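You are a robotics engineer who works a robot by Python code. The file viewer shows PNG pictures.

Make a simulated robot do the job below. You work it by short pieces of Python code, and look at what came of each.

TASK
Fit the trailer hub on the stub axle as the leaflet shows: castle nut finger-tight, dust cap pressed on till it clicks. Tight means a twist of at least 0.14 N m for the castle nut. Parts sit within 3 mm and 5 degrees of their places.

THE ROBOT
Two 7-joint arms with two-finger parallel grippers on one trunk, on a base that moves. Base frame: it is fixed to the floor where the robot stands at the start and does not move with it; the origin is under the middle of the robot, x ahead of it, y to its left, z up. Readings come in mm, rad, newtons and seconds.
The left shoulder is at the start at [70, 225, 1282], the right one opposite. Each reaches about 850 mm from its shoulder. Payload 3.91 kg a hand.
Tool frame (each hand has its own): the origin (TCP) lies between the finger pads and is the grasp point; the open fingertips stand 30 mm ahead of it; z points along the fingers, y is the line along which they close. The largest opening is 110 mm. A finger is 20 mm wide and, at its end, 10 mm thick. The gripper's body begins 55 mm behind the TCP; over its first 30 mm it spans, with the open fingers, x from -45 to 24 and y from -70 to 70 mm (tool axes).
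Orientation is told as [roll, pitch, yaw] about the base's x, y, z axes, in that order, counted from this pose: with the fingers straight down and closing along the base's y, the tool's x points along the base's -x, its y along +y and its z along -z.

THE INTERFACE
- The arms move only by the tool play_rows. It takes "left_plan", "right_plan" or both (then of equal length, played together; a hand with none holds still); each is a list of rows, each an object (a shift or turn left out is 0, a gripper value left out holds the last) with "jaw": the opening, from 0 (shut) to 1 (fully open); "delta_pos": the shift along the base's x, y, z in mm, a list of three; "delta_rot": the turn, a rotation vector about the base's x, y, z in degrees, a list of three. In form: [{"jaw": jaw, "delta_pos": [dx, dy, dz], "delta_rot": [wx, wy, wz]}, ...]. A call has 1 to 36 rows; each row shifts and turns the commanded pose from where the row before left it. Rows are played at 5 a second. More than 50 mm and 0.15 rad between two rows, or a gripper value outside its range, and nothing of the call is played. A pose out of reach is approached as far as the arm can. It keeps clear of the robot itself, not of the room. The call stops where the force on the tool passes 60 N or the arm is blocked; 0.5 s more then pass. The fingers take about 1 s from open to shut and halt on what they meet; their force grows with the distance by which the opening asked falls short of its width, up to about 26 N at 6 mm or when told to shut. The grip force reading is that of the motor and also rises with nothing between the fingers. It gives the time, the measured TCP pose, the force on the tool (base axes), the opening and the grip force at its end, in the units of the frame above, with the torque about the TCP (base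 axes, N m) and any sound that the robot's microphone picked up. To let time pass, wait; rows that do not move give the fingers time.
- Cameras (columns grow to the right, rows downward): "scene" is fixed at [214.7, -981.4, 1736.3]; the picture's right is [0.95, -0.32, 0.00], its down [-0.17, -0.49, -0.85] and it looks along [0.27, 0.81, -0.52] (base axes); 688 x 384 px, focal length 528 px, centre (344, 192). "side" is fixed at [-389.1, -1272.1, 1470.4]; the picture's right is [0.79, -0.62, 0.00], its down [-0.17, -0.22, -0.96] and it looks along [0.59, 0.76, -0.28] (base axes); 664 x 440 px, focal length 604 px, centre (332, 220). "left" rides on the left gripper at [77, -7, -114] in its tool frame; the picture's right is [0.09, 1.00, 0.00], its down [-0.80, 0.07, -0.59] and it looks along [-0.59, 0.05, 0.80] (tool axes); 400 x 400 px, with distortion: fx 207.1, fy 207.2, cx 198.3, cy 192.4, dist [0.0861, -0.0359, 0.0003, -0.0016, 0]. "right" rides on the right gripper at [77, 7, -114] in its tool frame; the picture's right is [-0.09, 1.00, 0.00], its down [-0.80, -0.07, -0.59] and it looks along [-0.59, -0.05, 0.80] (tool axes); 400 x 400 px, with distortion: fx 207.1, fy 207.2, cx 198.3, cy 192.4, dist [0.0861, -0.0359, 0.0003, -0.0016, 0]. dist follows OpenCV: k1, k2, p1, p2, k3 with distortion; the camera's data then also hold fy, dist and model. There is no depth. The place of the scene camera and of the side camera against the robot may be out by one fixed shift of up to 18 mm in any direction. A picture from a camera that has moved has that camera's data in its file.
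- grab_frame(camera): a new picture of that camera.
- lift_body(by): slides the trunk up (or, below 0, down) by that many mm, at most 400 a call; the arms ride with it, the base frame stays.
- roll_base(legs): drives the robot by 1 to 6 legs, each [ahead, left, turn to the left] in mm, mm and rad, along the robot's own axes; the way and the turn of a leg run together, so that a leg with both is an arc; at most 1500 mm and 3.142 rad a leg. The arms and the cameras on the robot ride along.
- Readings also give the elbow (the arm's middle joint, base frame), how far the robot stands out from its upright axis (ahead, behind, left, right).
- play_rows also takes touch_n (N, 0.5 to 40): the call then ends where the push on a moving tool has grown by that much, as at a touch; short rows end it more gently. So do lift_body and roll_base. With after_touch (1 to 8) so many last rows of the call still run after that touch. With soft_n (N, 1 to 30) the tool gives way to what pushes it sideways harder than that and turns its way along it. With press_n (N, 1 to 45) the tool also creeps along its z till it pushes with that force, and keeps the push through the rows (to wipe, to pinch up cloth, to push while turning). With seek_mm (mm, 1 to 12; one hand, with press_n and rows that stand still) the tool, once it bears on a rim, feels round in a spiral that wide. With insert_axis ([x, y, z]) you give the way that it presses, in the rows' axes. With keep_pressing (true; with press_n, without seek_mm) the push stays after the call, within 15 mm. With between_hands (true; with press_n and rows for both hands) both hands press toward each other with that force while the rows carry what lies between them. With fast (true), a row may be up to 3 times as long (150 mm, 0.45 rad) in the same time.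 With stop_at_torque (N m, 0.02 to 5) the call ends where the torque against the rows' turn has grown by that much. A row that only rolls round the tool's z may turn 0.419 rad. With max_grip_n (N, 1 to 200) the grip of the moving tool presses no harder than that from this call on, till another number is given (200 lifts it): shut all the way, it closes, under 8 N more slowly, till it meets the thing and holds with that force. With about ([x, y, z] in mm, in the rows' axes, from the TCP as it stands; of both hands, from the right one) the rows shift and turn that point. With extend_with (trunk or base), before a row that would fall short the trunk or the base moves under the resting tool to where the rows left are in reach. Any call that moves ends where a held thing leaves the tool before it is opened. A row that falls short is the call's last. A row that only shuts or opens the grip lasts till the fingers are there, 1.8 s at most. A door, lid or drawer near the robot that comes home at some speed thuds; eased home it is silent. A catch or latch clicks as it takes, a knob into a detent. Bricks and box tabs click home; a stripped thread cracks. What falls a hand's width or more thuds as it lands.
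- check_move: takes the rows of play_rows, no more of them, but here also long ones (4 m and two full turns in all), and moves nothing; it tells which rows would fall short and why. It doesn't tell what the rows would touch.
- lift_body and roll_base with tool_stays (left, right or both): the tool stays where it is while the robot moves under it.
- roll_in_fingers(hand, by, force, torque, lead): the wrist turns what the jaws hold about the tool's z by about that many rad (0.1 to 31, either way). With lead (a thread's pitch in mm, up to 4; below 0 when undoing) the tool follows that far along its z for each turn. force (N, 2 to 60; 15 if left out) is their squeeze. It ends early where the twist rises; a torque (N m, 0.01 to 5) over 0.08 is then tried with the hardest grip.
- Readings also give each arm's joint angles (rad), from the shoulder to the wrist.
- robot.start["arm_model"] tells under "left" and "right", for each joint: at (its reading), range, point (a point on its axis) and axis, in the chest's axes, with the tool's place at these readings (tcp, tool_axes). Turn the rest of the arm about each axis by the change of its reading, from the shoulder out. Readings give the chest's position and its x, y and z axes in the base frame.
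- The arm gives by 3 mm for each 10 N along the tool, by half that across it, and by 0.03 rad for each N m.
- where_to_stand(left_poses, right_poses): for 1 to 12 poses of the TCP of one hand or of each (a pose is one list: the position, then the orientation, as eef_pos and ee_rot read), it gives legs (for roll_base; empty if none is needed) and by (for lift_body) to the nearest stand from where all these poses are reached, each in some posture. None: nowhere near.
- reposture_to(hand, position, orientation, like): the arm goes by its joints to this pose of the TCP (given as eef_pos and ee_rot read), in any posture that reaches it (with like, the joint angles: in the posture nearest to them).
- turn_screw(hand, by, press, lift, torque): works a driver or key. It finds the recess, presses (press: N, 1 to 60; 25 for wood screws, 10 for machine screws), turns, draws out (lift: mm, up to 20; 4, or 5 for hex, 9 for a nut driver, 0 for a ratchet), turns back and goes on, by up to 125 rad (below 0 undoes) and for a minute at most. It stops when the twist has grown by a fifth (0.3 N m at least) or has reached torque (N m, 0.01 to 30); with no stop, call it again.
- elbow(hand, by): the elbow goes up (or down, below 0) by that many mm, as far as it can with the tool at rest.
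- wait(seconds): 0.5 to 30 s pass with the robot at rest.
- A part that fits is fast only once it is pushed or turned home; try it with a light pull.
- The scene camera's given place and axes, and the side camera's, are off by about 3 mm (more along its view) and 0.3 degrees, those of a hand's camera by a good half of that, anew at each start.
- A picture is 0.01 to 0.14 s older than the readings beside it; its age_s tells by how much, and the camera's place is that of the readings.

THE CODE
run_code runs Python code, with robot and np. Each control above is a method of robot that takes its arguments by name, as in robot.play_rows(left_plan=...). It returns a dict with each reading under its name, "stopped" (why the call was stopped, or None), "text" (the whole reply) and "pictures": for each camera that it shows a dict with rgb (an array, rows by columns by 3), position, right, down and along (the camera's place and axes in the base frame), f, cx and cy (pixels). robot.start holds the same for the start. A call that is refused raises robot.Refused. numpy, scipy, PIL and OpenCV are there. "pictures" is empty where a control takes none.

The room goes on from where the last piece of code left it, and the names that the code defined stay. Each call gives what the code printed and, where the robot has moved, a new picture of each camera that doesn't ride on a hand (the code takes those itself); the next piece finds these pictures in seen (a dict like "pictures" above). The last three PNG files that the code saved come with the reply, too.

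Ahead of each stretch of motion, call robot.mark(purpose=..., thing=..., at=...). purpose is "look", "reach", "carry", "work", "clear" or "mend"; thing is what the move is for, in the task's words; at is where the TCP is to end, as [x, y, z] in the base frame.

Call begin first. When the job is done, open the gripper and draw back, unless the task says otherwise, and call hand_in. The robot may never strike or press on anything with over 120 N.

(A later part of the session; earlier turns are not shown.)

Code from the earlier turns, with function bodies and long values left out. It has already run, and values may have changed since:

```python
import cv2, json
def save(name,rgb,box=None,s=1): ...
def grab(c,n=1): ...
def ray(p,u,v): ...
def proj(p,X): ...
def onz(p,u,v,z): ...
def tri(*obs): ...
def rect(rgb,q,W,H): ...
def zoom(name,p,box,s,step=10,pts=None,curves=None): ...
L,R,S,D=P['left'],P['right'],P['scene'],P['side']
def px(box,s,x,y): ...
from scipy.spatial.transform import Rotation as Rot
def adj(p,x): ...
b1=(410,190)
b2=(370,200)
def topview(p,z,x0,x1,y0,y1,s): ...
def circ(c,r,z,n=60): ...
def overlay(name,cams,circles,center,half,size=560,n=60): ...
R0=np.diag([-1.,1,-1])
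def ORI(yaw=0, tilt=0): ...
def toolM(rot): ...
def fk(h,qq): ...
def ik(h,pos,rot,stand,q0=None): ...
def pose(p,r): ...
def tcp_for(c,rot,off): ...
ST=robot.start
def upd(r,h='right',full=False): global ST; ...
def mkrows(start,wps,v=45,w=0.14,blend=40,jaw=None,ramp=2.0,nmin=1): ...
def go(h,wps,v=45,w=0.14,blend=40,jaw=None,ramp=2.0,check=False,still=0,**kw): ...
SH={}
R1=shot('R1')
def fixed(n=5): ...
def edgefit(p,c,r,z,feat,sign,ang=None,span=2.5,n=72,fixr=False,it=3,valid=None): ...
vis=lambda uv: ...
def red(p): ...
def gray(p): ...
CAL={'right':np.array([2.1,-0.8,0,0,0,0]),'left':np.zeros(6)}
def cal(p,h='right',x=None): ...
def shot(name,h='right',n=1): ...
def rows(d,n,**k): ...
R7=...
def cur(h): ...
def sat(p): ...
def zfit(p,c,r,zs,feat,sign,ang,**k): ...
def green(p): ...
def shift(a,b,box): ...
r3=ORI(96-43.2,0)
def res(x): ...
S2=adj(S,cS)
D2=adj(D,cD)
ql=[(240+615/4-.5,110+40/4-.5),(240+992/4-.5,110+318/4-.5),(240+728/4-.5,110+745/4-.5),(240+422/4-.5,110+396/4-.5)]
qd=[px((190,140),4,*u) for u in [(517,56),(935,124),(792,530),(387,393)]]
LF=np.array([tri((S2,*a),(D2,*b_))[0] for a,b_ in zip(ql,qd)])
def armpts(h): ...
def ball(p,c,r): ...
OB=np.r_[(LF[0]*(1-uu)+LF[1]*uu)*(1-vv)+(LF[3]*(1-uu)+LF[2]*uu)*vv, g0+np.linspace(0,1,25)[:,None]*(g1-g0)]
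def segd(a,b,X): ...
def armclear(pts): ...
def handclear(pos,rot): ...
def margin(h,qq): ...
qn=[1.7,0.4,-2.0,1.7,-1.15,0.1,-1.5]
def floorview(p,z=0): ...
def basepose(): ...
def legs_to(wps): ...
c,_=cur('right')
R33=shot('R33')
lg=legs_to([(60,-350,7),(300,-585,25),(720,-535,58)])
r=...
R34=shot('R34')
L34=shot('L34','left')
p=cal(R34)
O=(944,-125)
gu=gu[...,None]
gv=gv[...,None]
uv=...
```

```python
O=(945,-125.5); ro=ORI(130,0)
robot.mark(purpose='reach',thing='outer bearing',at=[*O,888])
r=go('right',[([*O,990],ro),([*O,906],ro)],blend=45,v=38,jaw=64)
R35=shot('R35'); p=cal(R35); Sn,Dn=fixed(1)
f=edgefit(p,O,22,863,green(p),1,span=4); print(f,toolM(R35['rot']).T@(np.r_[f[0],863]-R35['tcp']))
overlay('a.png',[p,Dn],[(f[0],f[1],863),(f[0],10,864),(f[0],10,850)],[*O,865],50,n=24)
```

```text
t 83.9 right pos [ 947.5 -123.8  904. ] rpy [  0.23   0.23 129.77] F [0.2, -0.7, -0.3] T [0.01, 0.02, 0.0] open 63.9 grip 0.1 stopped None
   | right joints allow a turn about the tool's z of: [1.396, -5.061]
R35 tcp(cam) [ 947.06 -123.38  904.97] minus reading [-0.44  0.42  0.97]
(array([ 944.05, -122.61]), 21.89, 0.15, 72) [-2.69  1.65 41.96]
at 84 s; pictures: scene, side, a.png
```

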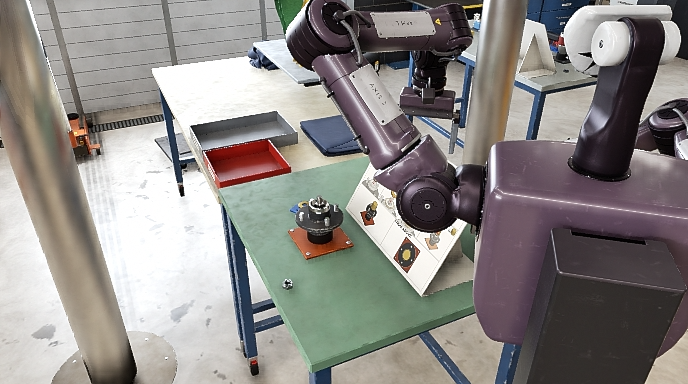

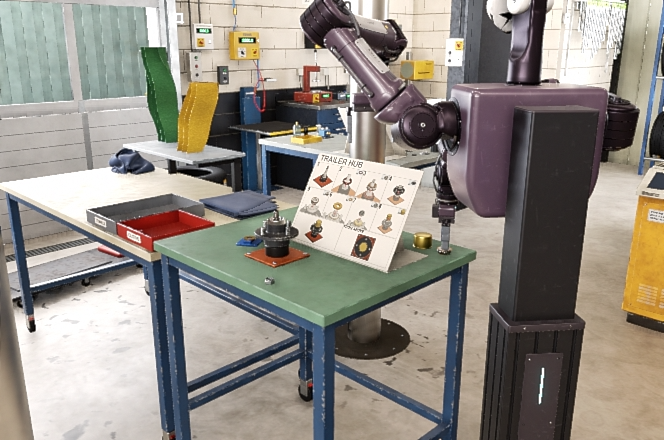

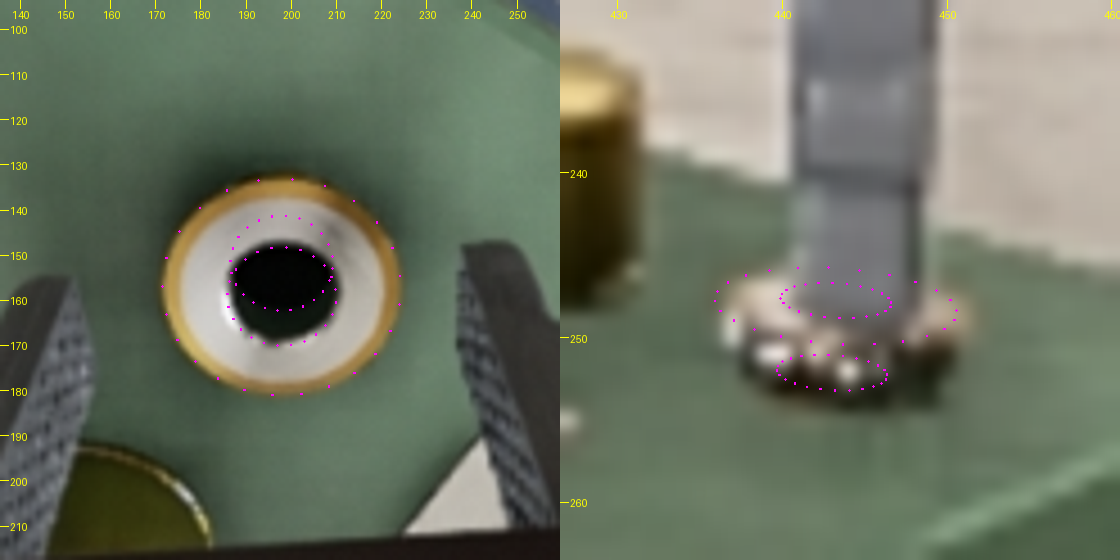

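```python
c,_=cur('right'); d=f[0]-R35['tcp'][:2]
go('right',[(c+[*d,-7],ro),([c[0]+d[0],c[1]+d[1],887.3],ro)],v=9,ramp=1)
R36=shot('R36'); p=cal(R36); f=edgefit(p,f[0],22,863,green(p),1,span=3); print(f,toolM(R36['rot']).T@(np.r_[f[0],863]-R36['tcp']))
upd(robot.play_rows(right_plan=[{'jaw':0}],max_grip_n=20))
R37=shot('R37'); p=cal(R37); f=edgefit(p,f[0],19,864,sat(p),1,span=2.5); offo=toolM(R37['rot']).T@(np.r_[f[0],864]-R37['tcp']); print(f,offo)
Sn,Dn=fixed(1)
overlay('a.png',[cal(R36),p,Dn],[(f[0],f[1],864),(f[0],10,850)],[*O,865],50,n=24)
```

```text
t 84.8 right pos [ 943.7 -122.7  888.1] rpy [ -0.17  -0.11 130.46] F [-0.4, 0.4, -0.4] T [0.01, 0.0, 0.01] open 63.9 grip 0.1 stopped None
   | right joints allow a turn about the tool's z of: [1.571, -5.061]
R36 tcp(cam) [ 943.37 -123.48  889.48] minus reading [-0.33 -0.78  1.38]
(array([ 943.41, -123.74]), 21.84, 0.11, 72) [ 0.28  0.22 26.47]
t 86.3 right pos [ 944.  -122.6  888.2] rpy [ -0.29  -0.06 130.46] F [-0.2, -1.0, 1.5] T [-0.01, 0.08, 0.02] open 41.8 grip 17.6 stopped None
   | left_mean force: [0.02, 0.27, -0.14]
   | right_mean force: [-0.02, -0.05, 0.27]
   | right joints allow a turn about the tool's z of: [1.571, -5.061]
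R37 tcp(cam) [ 943.82 -123.32  889.61] minus reading [-0.18 -0.72  1.41]
(array([ 943.97, -123.45]), 18.68, 0.08, 72) [ 0.23  0.1  25.61]
at 86 s; pictures: scene, side, a.png
```

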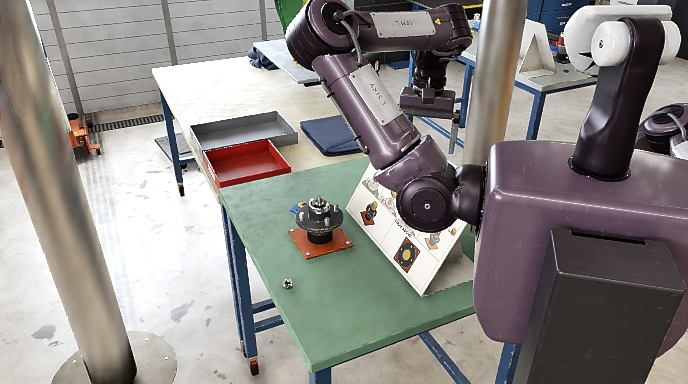

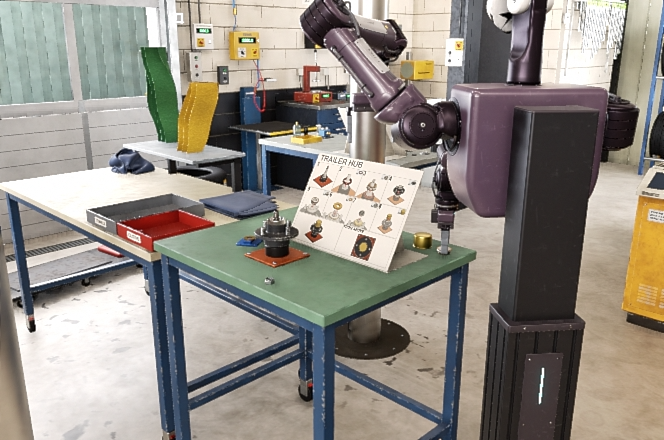

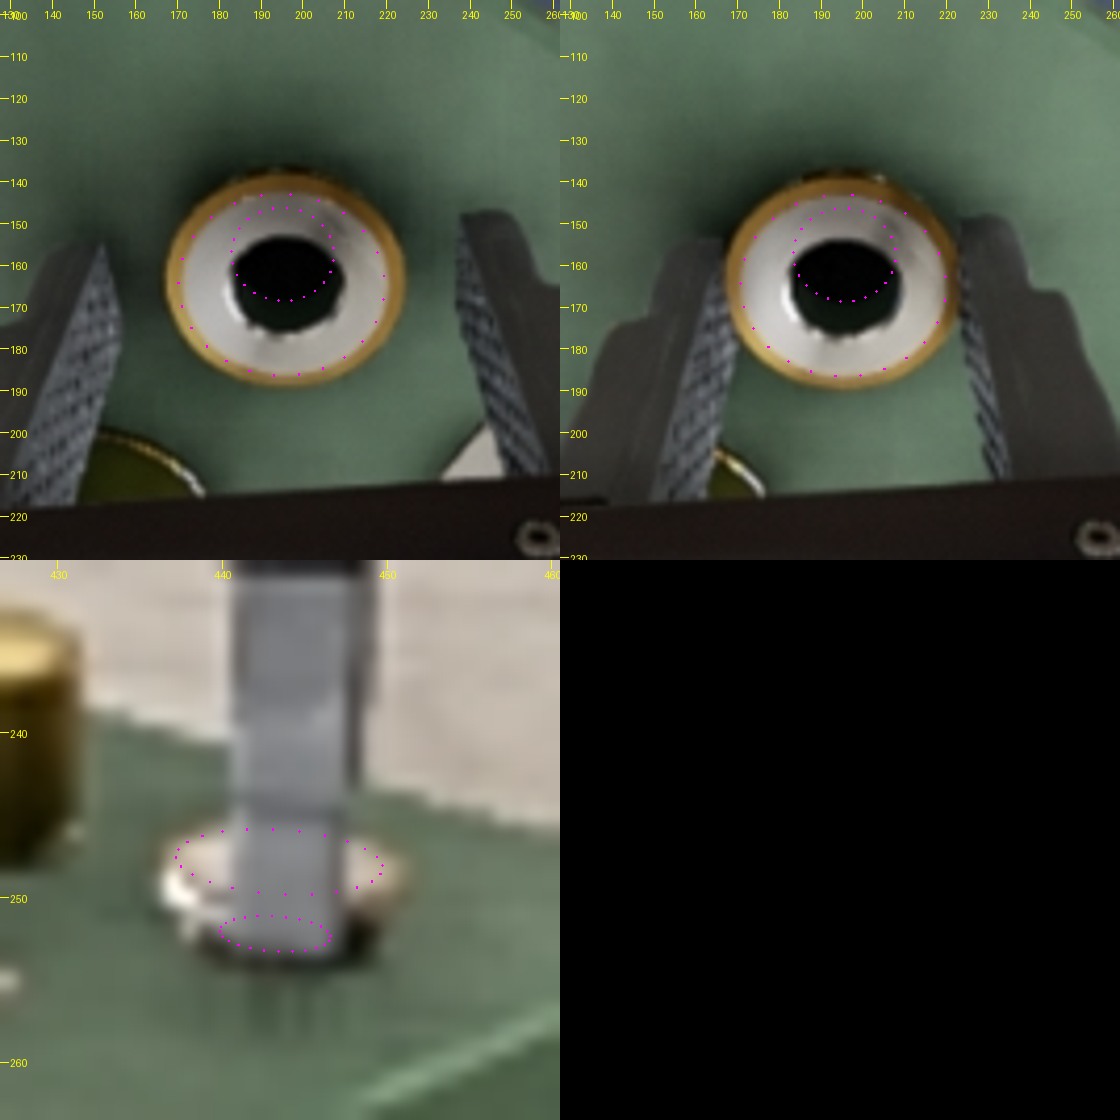

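```python
c,_=cur('right')
robot.mark(purpose='carry',thing='outer bearing',at=[1085,-280,1085])
r=go('right',[([c[0]+6,c[1]-6,985],ro),([1085,-280,1085],ORI(122))],blend=45,v=32,ramp=4,still=2)
R38=shot('R38'); print(shift(R37,R38,(172,140,220,188)))
save('a.png',R38['rgb'],(80,60,320,240),4)
# cap from the views so far
for n_ in ['R35','R36']:
    q=cal(SH[n_]); print(n_,edgefit(q,(940,-41),29,851,green(q),1,span=6,valid=lambda uv:vis(uv)&(uv[:,0]>150),fixr=True,n=200))
CPxy=(940,-40)
overlay('b.png',[cal(R34),cal(R35),S2,D2],[(CPxy,29,850.5),(CPxy,28,885),(CPxy,25,888)],[*CPxy,870],55,n=30)
bp,hd=basepose(); stand=(*bp,np.degrees(hd),ST['chest position'][2])
qb,e,pts=ik('left',(955,-50,1215),ORI(172),stand,qn); print(qb,e)
qa=np.array(ST['left_joint angles']); C=np.array(ST['chest axes']).T
for t in np.linspace(0,1,11):
    tt,Mm,pts=fk('left',qa+(qb-qa)*t); W=C@tt+ST['chest position']; print(round(t,1),W.round(),round(handclear(W,Rot.from_matrix(C@Mm@R0))),round(armclear((C@pts.T).T+ST['chest position'])))
```

```text
t 90.1 right pos [1085.4 -280.7 1084. ] rpy [  0.52   0.06 121.64] F [0.2, 0.1, -1.1] T [0.01, 0.0, 0.03] open 41.7 grip 18.5 stopped None
   | left_mean force: [0.13, 0.22, 0.03]
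   | right_mean force: [0.04, -0.01, -0.8]
   | right joints allow a turn about the tool's z of: [1.222, -4.887]
R38 tcp(cam) [1084.25 -280.51 1084.26] minus reading [-1.15  0.19  0.26]
[0.36 0.36]
R35 (array([940.93, -38.34]), 29.0, 0.24, 50)
R36 (array([939.56, -39.61]), 29.0, 0.28, 31)
[ 2.42  0.1  -2.28  1.39 -1.16  0.93 -1.54] 0.005478827373949037
0.0 [ 709.  -52. 1232.] 116 242
0.1 [ 658.  -15. 1247.] 170 295
0.2 [ 634.    5. 1234.] 192 313
0.3 [ 652.   13. 1209.] 162 288
0.4 [ 708.    9. 1189.] 94 227
0.5 [ 785.  -13. 1182.] 54 152
0.6 [ 862.  -52. 1184.] 21 102
0.7 [ 920.  -94. 1184.] 48 108
0.8 [ 954. -118. 1176.] 70 141
0.9 [ 964. -103. 1177.] 108 176
1.0 [ 955.  -50. 1213.] 119 222
at 90 s; pictures: scene, side, a.png, b.png
```

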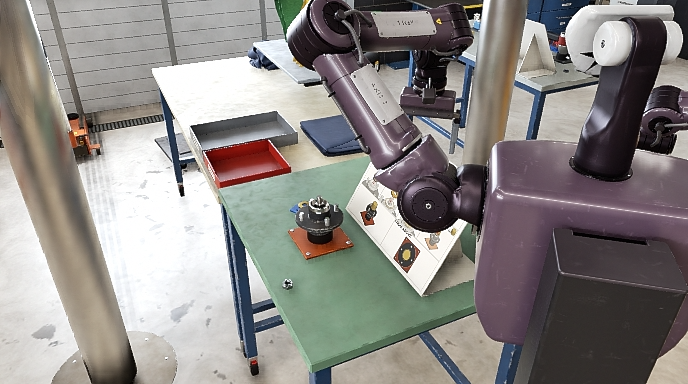

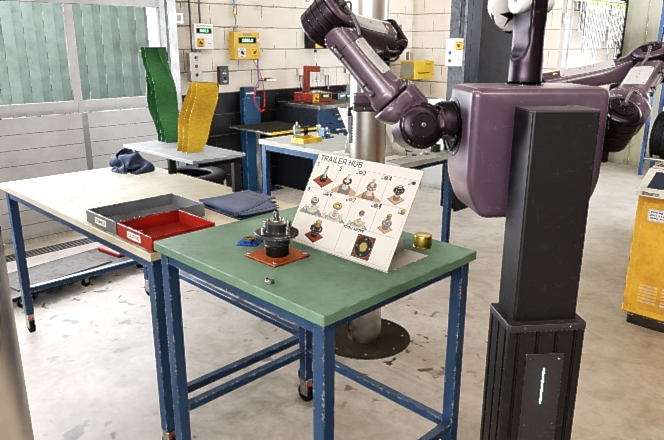

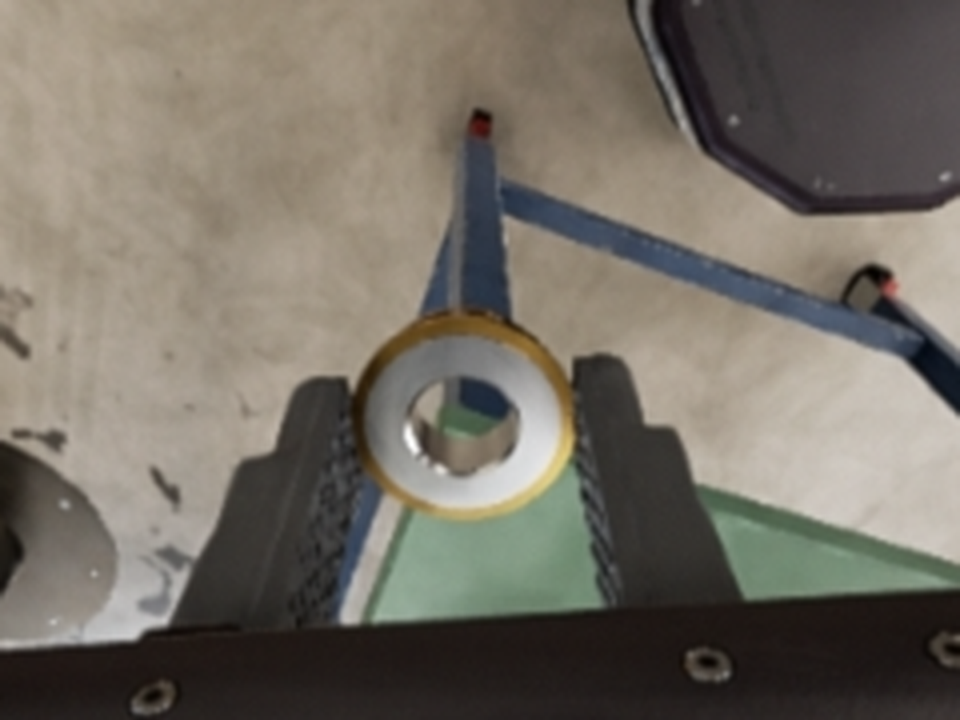

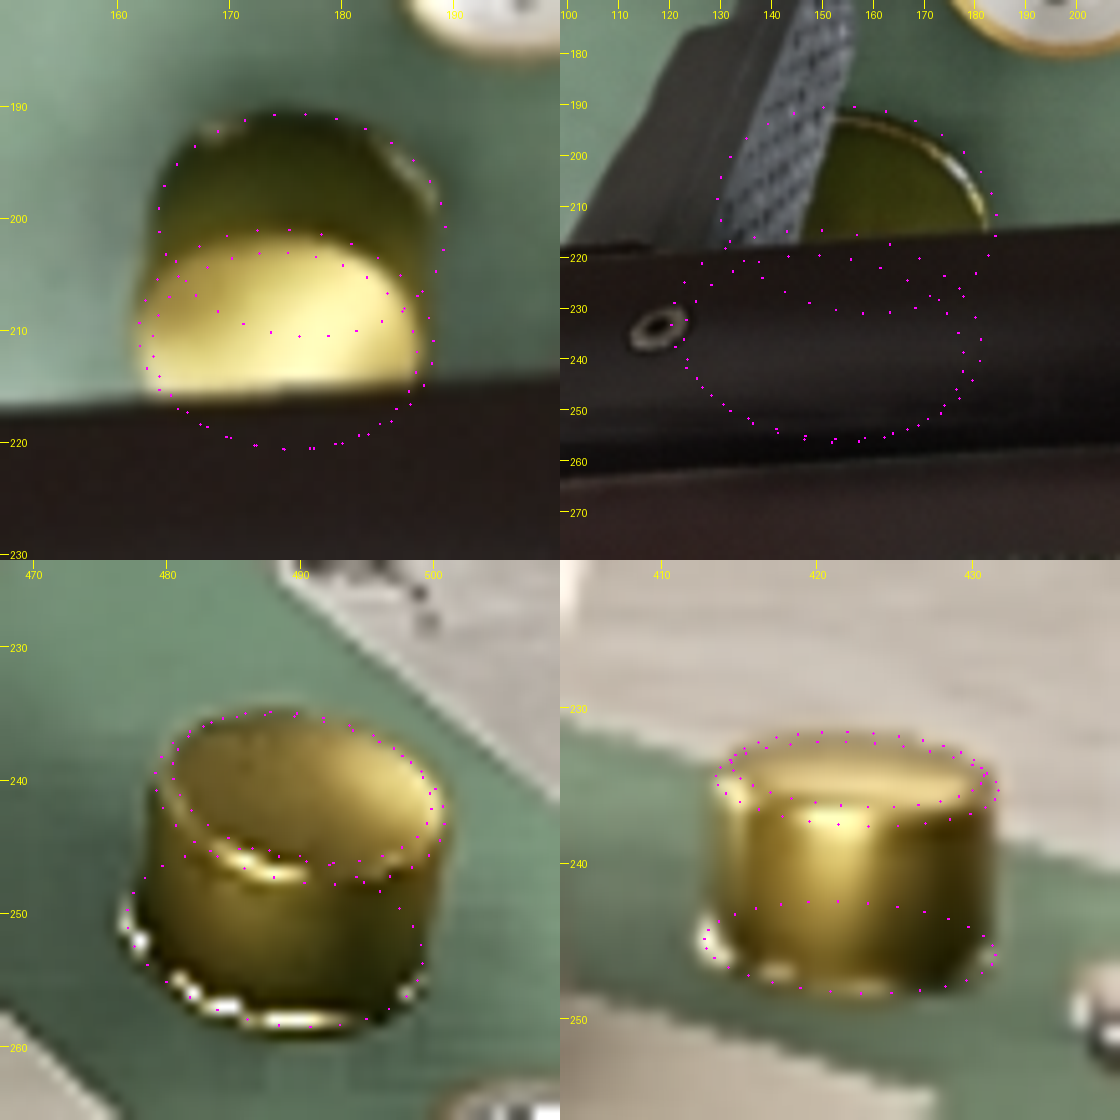

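```python
cl,rl=cur('left')
go('left',[([750,-40,1295],rl)],jaw=78,check=True)
q1,e,_=ik('left',(750,-40,1295),rl,stand,qa); print(q1,e)
qb,e,pts=ik('left',(945,-42,1285),ORI(172),stand,qn); print(qb,e)
for t in np.linspace(0,1,11):
    tt,Mm,pts=fk('left',q1+(qb-q1)*t); W=C@tt+ST['chest position']; print(round(t,1),W.round(),round(handclear(W,Rot.from_matrix(C@Mm@R0))),round(armclear((C@pts.T).T+ST['chest position'])))
print(armpts('right').round())
```

```text
4 rows; every row is in reach
[-0.3   2.57  0.72  1.79 -1.47  0.94  2.37] 1.9752380424131921
[ 2.57  0.   -2.44  1.29 -1.14  1.18 -1.64] 0.009537691778184252
0.0 [ 749.  -40. 1292.] 153 284
0.1 [ 659.    8. 1321.] 226 326
0.2 [ 599.   31. 1303.] 263 326
0.3 [ 597.   44. 1261.] 234 326
0.4 [ 654.   45. 1225.] 157 290
0.5 [ 746.   26. 1212.] 97 193
0.6 [ 841.  -17. 1217.] 57 124
0.7 [ 913.  -68. 1222.] 71 131
0.8 [ 952. -100. 1220.] 98 173
0.9 [ 961.  -89. 1229.] 127 220
1.0 [ 945.  -42. 1283.] 165 283
[[ 893. -553. 1285.]
 [ 952. -590. 1285.]
 [1032. -579. 1323.]
 [1218. -533. 1412.]
 [1065. -302. 1345.]
 [1083. -284. 1275.]
 [1083. -284. 1220.]
 [1083. -285. 1085.]]
at 90 s; pictures: scene, side
```

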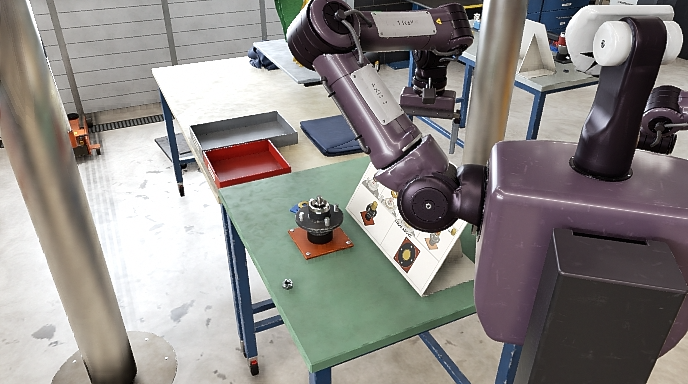

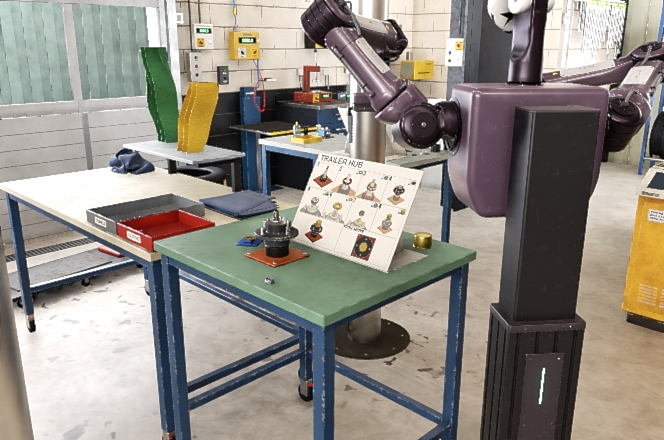

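```python
rp=armpts('right'); RP=np.concatenate([rp[i]+np.linspace(0,1,10)[:,None]*(rp[i+1]-rp[i]) for i in range(3,7)])
def handclear2(pos,M,X0):
    X=(X0-pos)@M; out=[]
    for lo,hi_ in [((-45,-72,-112),(24,72,-55)),((24,-28,-150),(100,28,-98)),((-10,-72,-55),(10,72,30))]:
        out.append(np.linalg.norm(np.maximum(0,np.maximum(np.array(lo)-X,X-np.array(hi_))),axis=1).min())
    return min(out)
for end in [(945,-42,1285),(930,-30,1300),(915,-20,1310),(900,-30,1290)]:
    qb,e,pts=ik('left',end,ORI(172),stand,qn); o=[]
    for t in np.linspace(0,1,41):
        tt,Mm,pts=fk('left',qa+(qb-qa)*t); W=C@tt+ST['chest position']; o.append((W[2],handclear2(W,C@Mm,OB),armclear((C@pts.T).T+ST['chest position']),handclear2(W,C@Mm,RP)))
    print(end,qb,round(e,2),np.min(o,0))
```

```text
(945, -42, 1285) [ 2.57  0.   -2.44  1.29 -1.14  1.18 -1.64] 0.01 [1200.31   35.25  109.54  133.99]
(930, -30, 1300) [ 2.61  0.   -2.5   1.28 -1.14  1.23 -1.7 ] 0.01 [1199.19   32.17  106.78  145.44]
(915, -20, 1310) [ 2.63  0.01 -2.55  1.28 -1.14  1.26 -1.74] 0.01 [1197.59   28.27  104.73  155.15]
(900, -30, 1290) [ 2.63  0.12 -2.44  1.4  -1.2   1.13 -1.71] 0.01 [1203.04   30.79  124.25  162.67]
at 90 s; pictures: none, as the robot has not moved
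```

```python
st2=(*stand[:3],stand[3]+70); fs_=(96,181,7,st2[3]); ok=True
for h,pp,rr_,s_,q0 in [('left',(940,-39,890),ORI(172),st2,qn),('right',(526,313,892),ORI(39),fs_,None),('right',(399,0,882),ORI(120),fs_,None),('right',(528,159,995),ORI(120),fs_,None),('left',(528,159,985),ORI(120),fs_,qn)]:
    qq,e,pts=ik(h,pp,rr_,s_,q0); print(h,pp,qq,round(e,2),round(margin(h,qq),2),round(armclear(pts))); ok&=e<.5 and margin(h,qq)>.15
if ok:
    robot.mark(purpose='reach',thing='dust cap',at=[940,-39.5,893])
    upd(robot.lift_body(by=70),'left')
    qb,e,pts=ik('left',(948,-44,1285),ORI(172),st2,qn)
    try:
        r=upd(robot.reposture_to(hand='left',position=[948,-44,1285],orientation=[0,0,float(np.radians(172))],like=[float(x) for x in qb]),full=True)
    except robot.Refused as ex: print('refused',ex)
    L39=shot('L39','left'); save('a.png',L39['rgb'],(0,0,400,240),3)
```

```text
left (940, -39, 890) [ 1.35  0.2  -1.96  1.08 -1.1   0.01 -1.8 ] 0.0 0.37 41
right (526, 313, 892) [ 1.26 -0.12 -1.86  1.05 -1.2  -0.14  2.21] 0.01 0.26 150
right (399, 0, 882) [ 1.02  1.04 -1.8   2.1  -1.05 -0.57  0.53] 0.0 0.41 280
right (528, 159, 995) [ 1.73  0.37 -2.09  1.8  -1.09  0.05  1.  ] 0.0 0.38 213
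left (528, 159, 985) [ 1.63 -0.08 -2.02  1.42 -1.13  0.13 -1.22] 0.0 0.32 208
t 91.5 left pos [ 710.7  -47.4 1299. ] rpy [-0.17  0.11 57.75] F [0.1, 0.0, 0.2] T [0.0, 0.0, -0.03] open 109.9 grip 0.0 stopped None
time: 97.8
left_eef_pos: [947.9, -43.9, 1284.9]
left_ee_rot: [0.003, 0.002, 3.008]
left_force: [0.5, -0.1, -0.6]
left_torque: [-0.01, -0.02, 0.0]
left_opening: 109.9
left_grip_force: 0.1
left_joint angles: [2.424, 0.14, -2.262, 1.428, -1.189, 0.904, -1.553]
left_elbow: [658.2, -161.7, 1572.4]
right_eef_pos: [1085.0, -282.6, 1152.9]
right_ee_rot: [0.0, -0.003, 2.125]
right_force: [1.2, 0.3, -0.3]
right_torque: [-0.02, 0.02, -0.01]
right_opening: 41.7
right_grip_force: 17.9
right_joint angles: [2.222, 0.764, -2.096, 2.155, -1.272, 0.347, 1.778]
right_elbow: [1218.7, -536.3, 1483.2]
trunk travel left (down, up): [-851.0, 89.0]
robot x, y, heading: [723.7, -528.5, 1.013]
stands out: [598.0, 265.0, 326.0, 497.0]
chest position: [727.6, -526.0, 1356.5]
chest axes: [[0.5321, 0.8467, -0.0041], [-0.8467, 0.5321, 0.0007], [0.0028, 0.0031, 1.0]]
L39 tcp(cam) [ 949.03  -45.95 1284.07] minus reading [ 1.13 -2.05 -0.83]
at 98 s; pictures: scene, side, a.png
```

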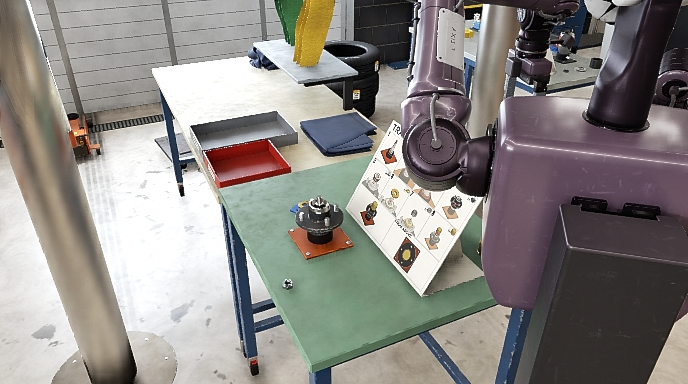

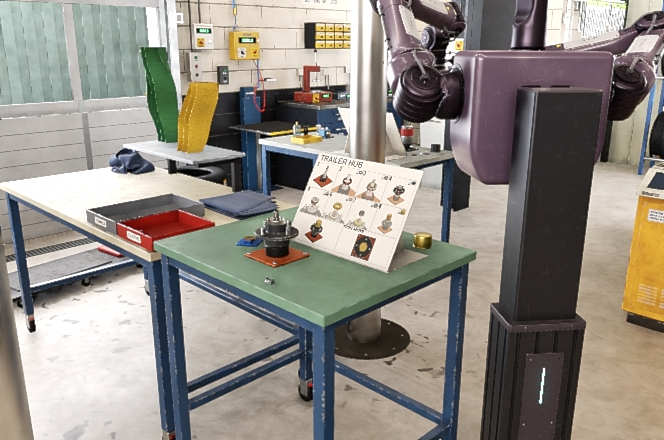

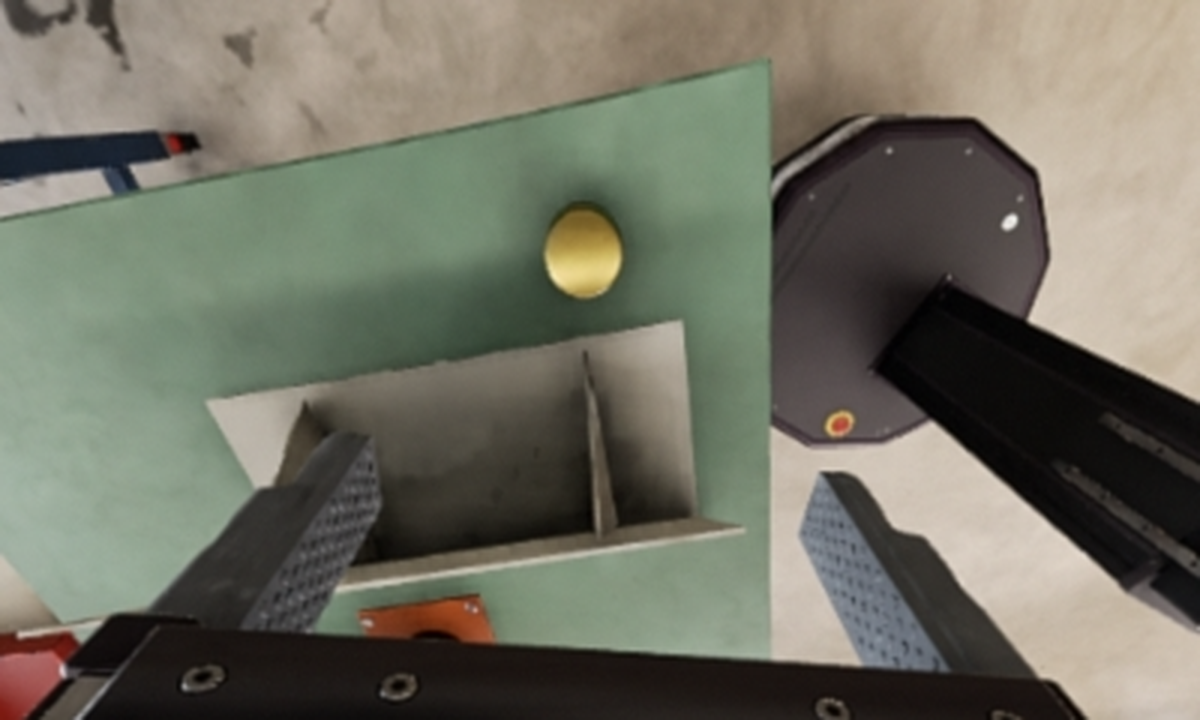

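```python
rc=ORI(182,0)
r=go('left',[([944,-40,1050],rc),([940.5,-39.5,935],rc)],jaw=78,v=38,blend=50)
L40=shot('L40','left'); Sn,Dn=fixed(1)
print(ST['left_joint angles'],'arm clearance',armclear(armpts('left')[:7]))
M=toolM(L40['rot']); w_=ST['left_opening']/2
zoom('a.png',L40,(110,100,290,220),6,pts=proj(L40,[L40['tcp']+M@np.array(o) for o in [(10,w_,30),(-10,w_,30),(10,-w_,30),(-10,-w_,30)]]),curves=[proj(L40,circ((940,-39.5),29,850.5)),proj(L40,circ((940,-39.5),28,885))])
zoom('b.png',Dn,(340,60,520,290),4,step=20)
```

```text
t 101.4 left pos [938.7 -37.9 937. ] rpy [   0.     -0.17 -178.25] F [-0.1, -0.2, -0.1] T [-0.01, 0.03, 0.0] open 78.1 grip 0.1 stopped None
   | left joints allow a turn about the tool's z of: [1.745, -4.712]
L40 tcp(cam) [940.11 -39.16 937.03] minus reading [ 1.41 -1.26  0.03]
[1.606, 0.201, -2.194, 1.292, -0.979, 0.19, -1.41] arm clearance 60.21079128657328
at 101 s; pictures: scene, side, a.png, b.png
```

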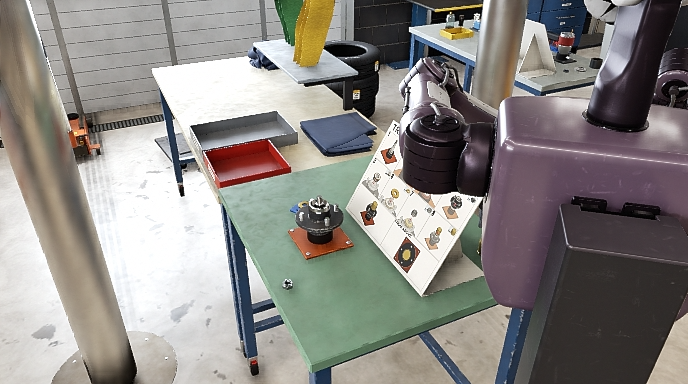

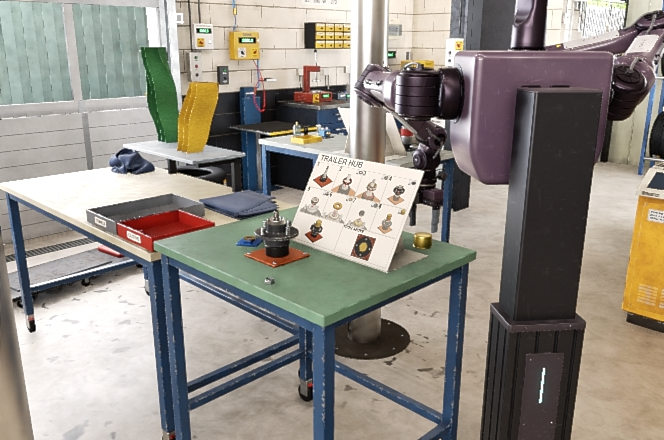

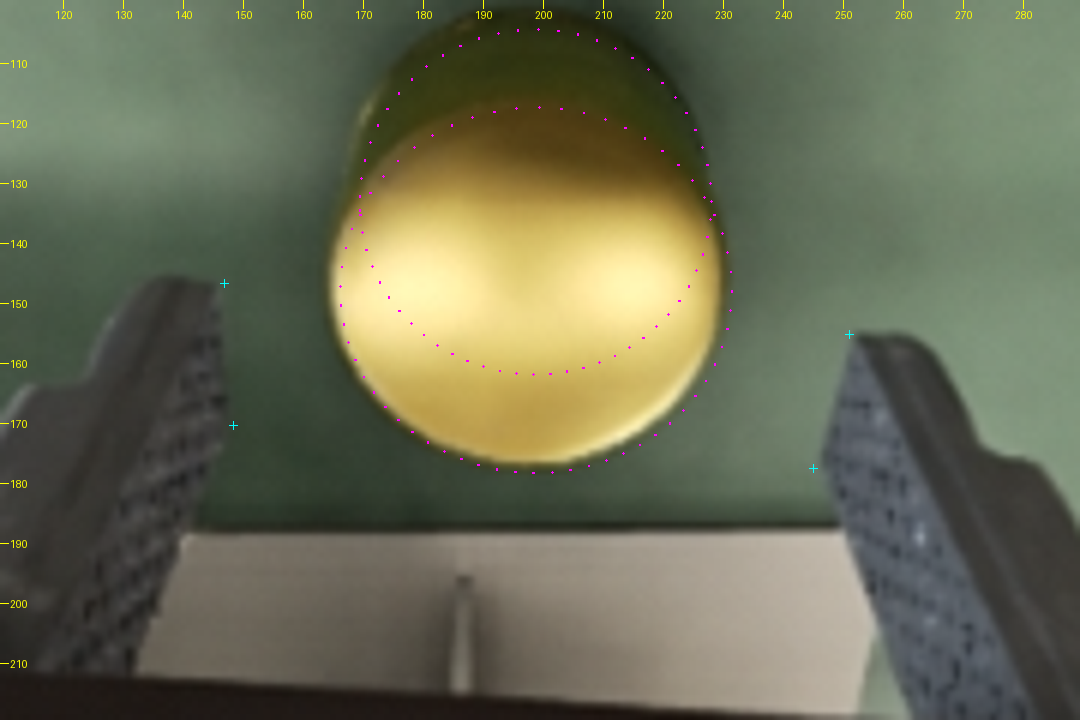

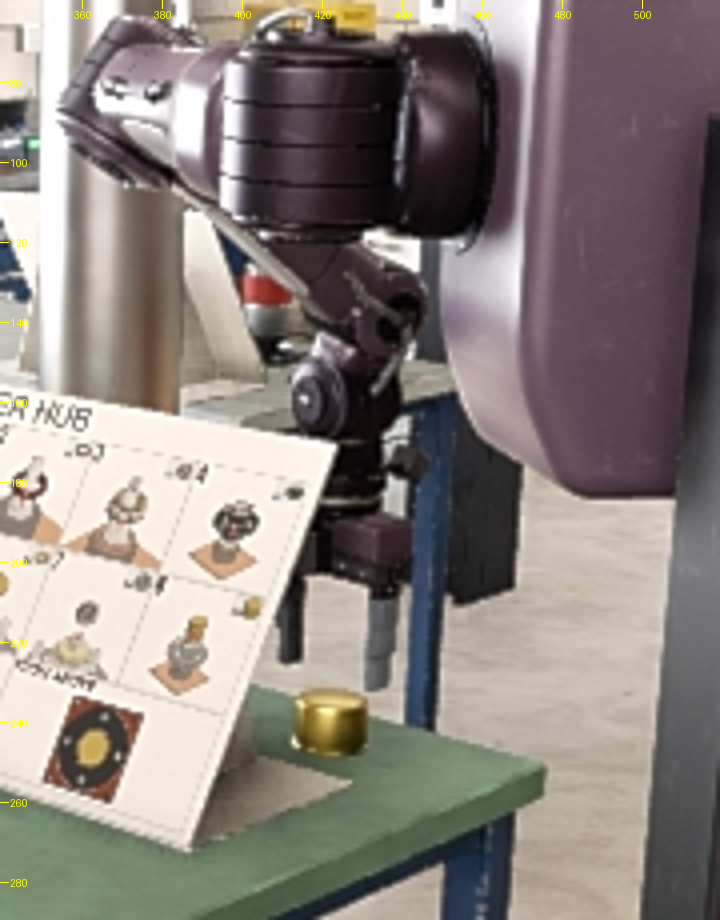

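```python
CAL['left']=np.array([0,0.3,2.5,0,0,0])
p=cal(L40,'left'); f=edgefit(p,(941,-38.5),28,885,sat(p),-1,span=4,ang=np.r_[90:272:3],fixr=True); print(f)
c,_=cur('left'); d=f[0]-L40['tcp'][:2]; print(d)
go('left',[(c+[*d,-14],rc),([c[0]+d[0],c[1]+d[1],895],rc)],v=16,ramp=1)
L41=shot('L41','left')
upd(robot.play_rows(left_plan=[{'jaw':0}],max_grip_n=200),'left')
L42=shot('L42','left'); p=cal(L42,'left'); Sn,Dn=fixed(1)
f=edgefit(p,f[0],29,851,green(p),1,span=3,ang=np.r_[-55:60:3],fixr=True); offc=toolM(L42['rot']).T@(np.r_[f[0],850]-L42['tcp']); print(f,offc)
print('arm clearance',armclear(armpts('left')[:7]))
overlay('a.png',[cal(L41,'left'),p,Dn],[(f[0],29,851),(f[0],28,885)],[*f[0],870],55,n=24)
```

```text
(array([941.12, -38.1 ]), 28.0, 0.17, 61)
[1.01 1.07]
t 102.7 left pos [940.  -36.9 893.8] rpy [   0.     -0.17 -178.25] F [-0.8, 0.2, 0.2] T [-0.04, 0.0, 0.0] open 78.1 grip 0.0 stopped None
   | left joints allow a turn about the tool's z of: [1.745, -5.061]
L41 tcp(cam) [941.31 -37.96 895.83] minus reading [ 1.31 -1.06  2.03]
t 104.0 left pos [940.1 -37.4 894. ] rpy [  -0.23   -0.06 -178.3 ] F [0.5, -0.2, -0.2] T [0.01, 0.02, -0.01] open 57.5 grip 25.7 stopped None
   | left_mean force: [-0.02, -0.17, 0.04]
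   | right_mean force: [-0.11, 0.06, -0.65]
   | left joints allow a turn about the tool's z of: [1.745, -5.061]
L42 tcp(cam) [941.01 -39.92 894.75] minus reading [ 0.91 -2.52  0.75]
(array([940.08, -39.6 ]), 29.0, 0.14, 39) [-0.88 -0.18 44.75]
arm clearance 53.98715256170722
at 104 s; pictures: scene, side, a.png
```

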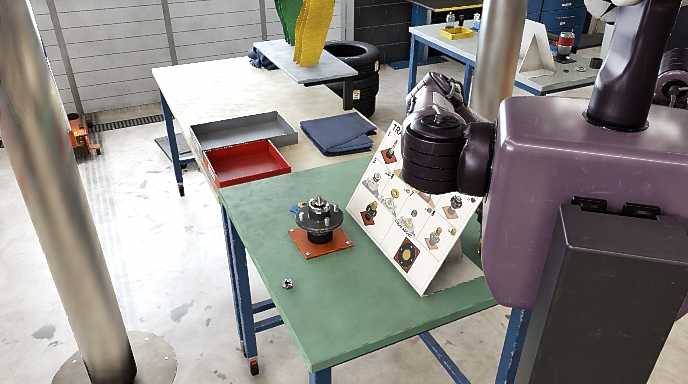

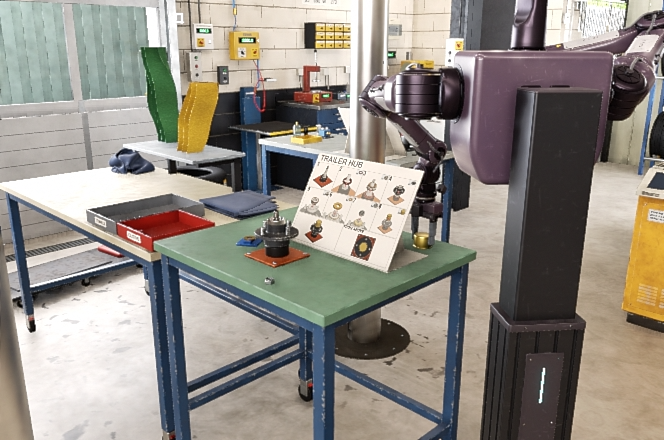

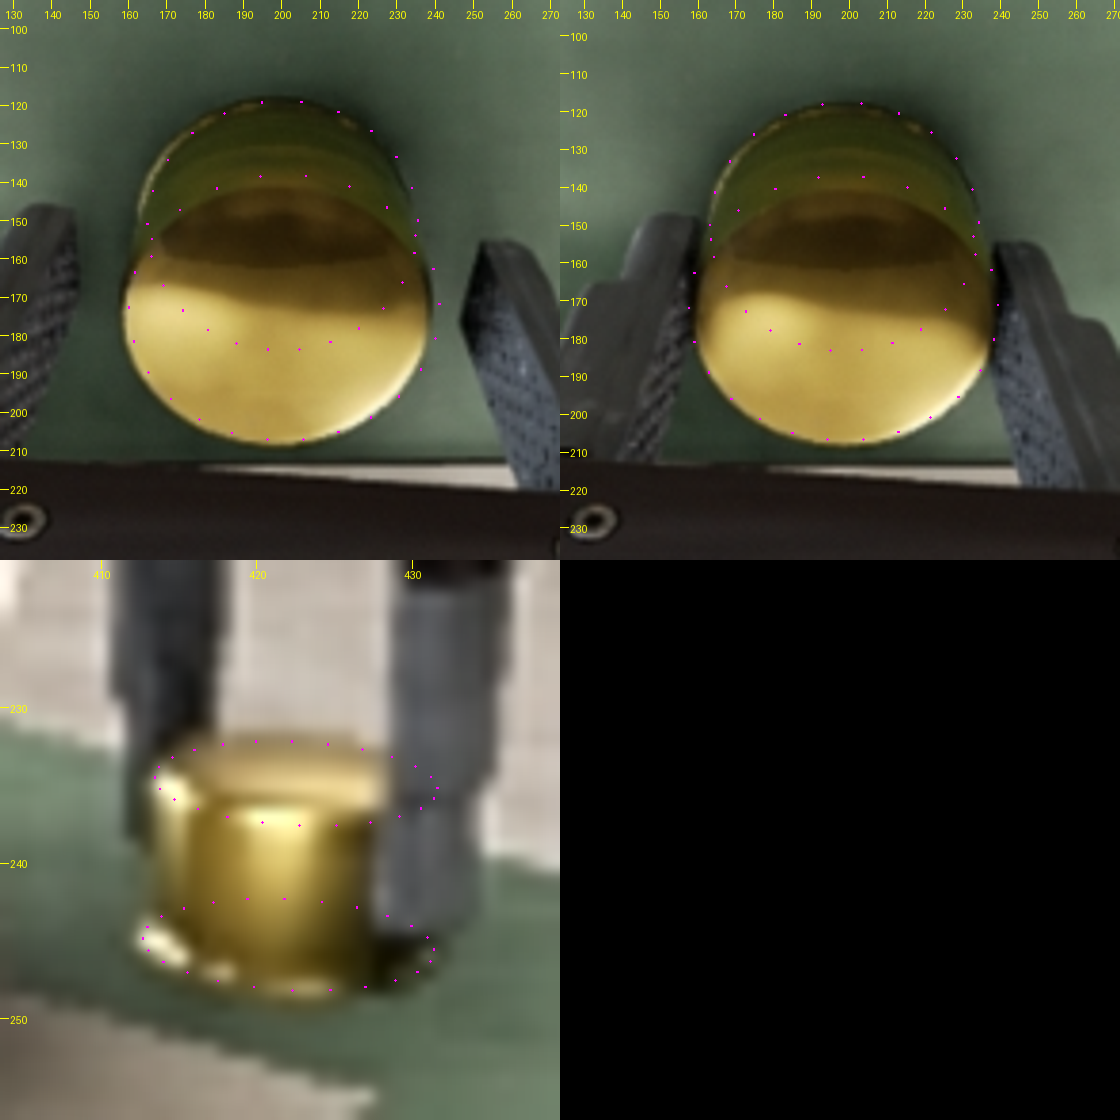

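```python
c,_=cur('left')
robot.mark(purpose='carry',thing='dust cap',at=[685,-31,1215])
r=go('left',[([c[0]+6,c[1],1225],rc),([685,-31,1215],ORI(170))],blend=50,v=38,ramp=3)
L43=shot('L43','left')
if not r['stopped'] and ST['left_opening']>55:
    lg=legs_to([(300,-585,25),(60,-350,7),(96,181,7)]); print(lg)
    robot.mark(purpose='carry',thing='outer bearing',at=[528.5,159.3,994])
    r=upd(robot.roll_base(legs=lg),full=True)
    R44=shot('R44');L44=shot('L44','left')
    save('a.png',R44['rgb'],(0,0,400,240),3);save('b.png',L44['rgb'],(0,0,400,240),3)
```

```text
t 108.9 left pos [ 683.7  -31.2 1212.7] rpy [  0.    -0.06 170.05] F [0.7, 0.7, -0.5] T [-0.03, -0.01, 0.01] open 57.5 grip 26.3 stopped None
   | left joints allow a turn about the tool's z of: [1.047, -4.712]
L43 tcp(cam) [ 685.34  -31.68 1212.98] minus reading [ 1.64 -0.48  0.28]
[[-359.8, 242.1, -0.5735], [-166.6, 293.3, -0.3142], [100.4, 522.7, 0.0]]
time: 116.5
left_eef_pos: [456.2, 520.7, 1214.3]
left_ee_rot: [0.0, -0.001, 2.078]
left_force: [-0.9, 0.5, -0.7]
left_torque: [-0.02, 0.02, 0.0]
left_opening: 57.5
left_grip_force: 26.0
left_joint angles: [2.637, 1.025, -2.409, 2.103, -1.445, 0.48, -1.866]
left_elbow: [200.9, 668.7, 1495.6]
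right_eef_pos: [514.3, 53.2, 1152.9]
right_ee_rot: [0.004, -0.005, 1.237]
right_force: [-0.2, 0.0, -1.2]
right_torque: [-0.01, -0.01, -0.03]
right_opening: 41.7
right_grip_force: 17.6
right_joint angles: [2.227, 0.763, -2.101, 2.154, -1.269, 0.353, 1.777]
right_elbow: [398.7, -207.1, 1486.4]
trunk travel left (down, up): [-850.0, 90.0]
robot x, y, heading: [90.1, 179.0, 0.122]
stands out: [463.0, 265.0, 553.0, 497.0]
chest position: [100.2, 177.1, 1354.2]
chest axes: [[0.9927, 0.1202, -0.0035], [-0.1202, 0.9928, 0.0009], [0.0036, -0.0005, 1.0]]
R44 tcp(cam) [ 513.7    53.64 1153.26] minus reading [-0.6   0.44  0.36]
L44 tcp(cam) [ 457.22  520.61 1213.98] minus reading [ 1.02 -0.09 -0.32]
at 116 s; pictures: scene, side, a.png, b.png
```

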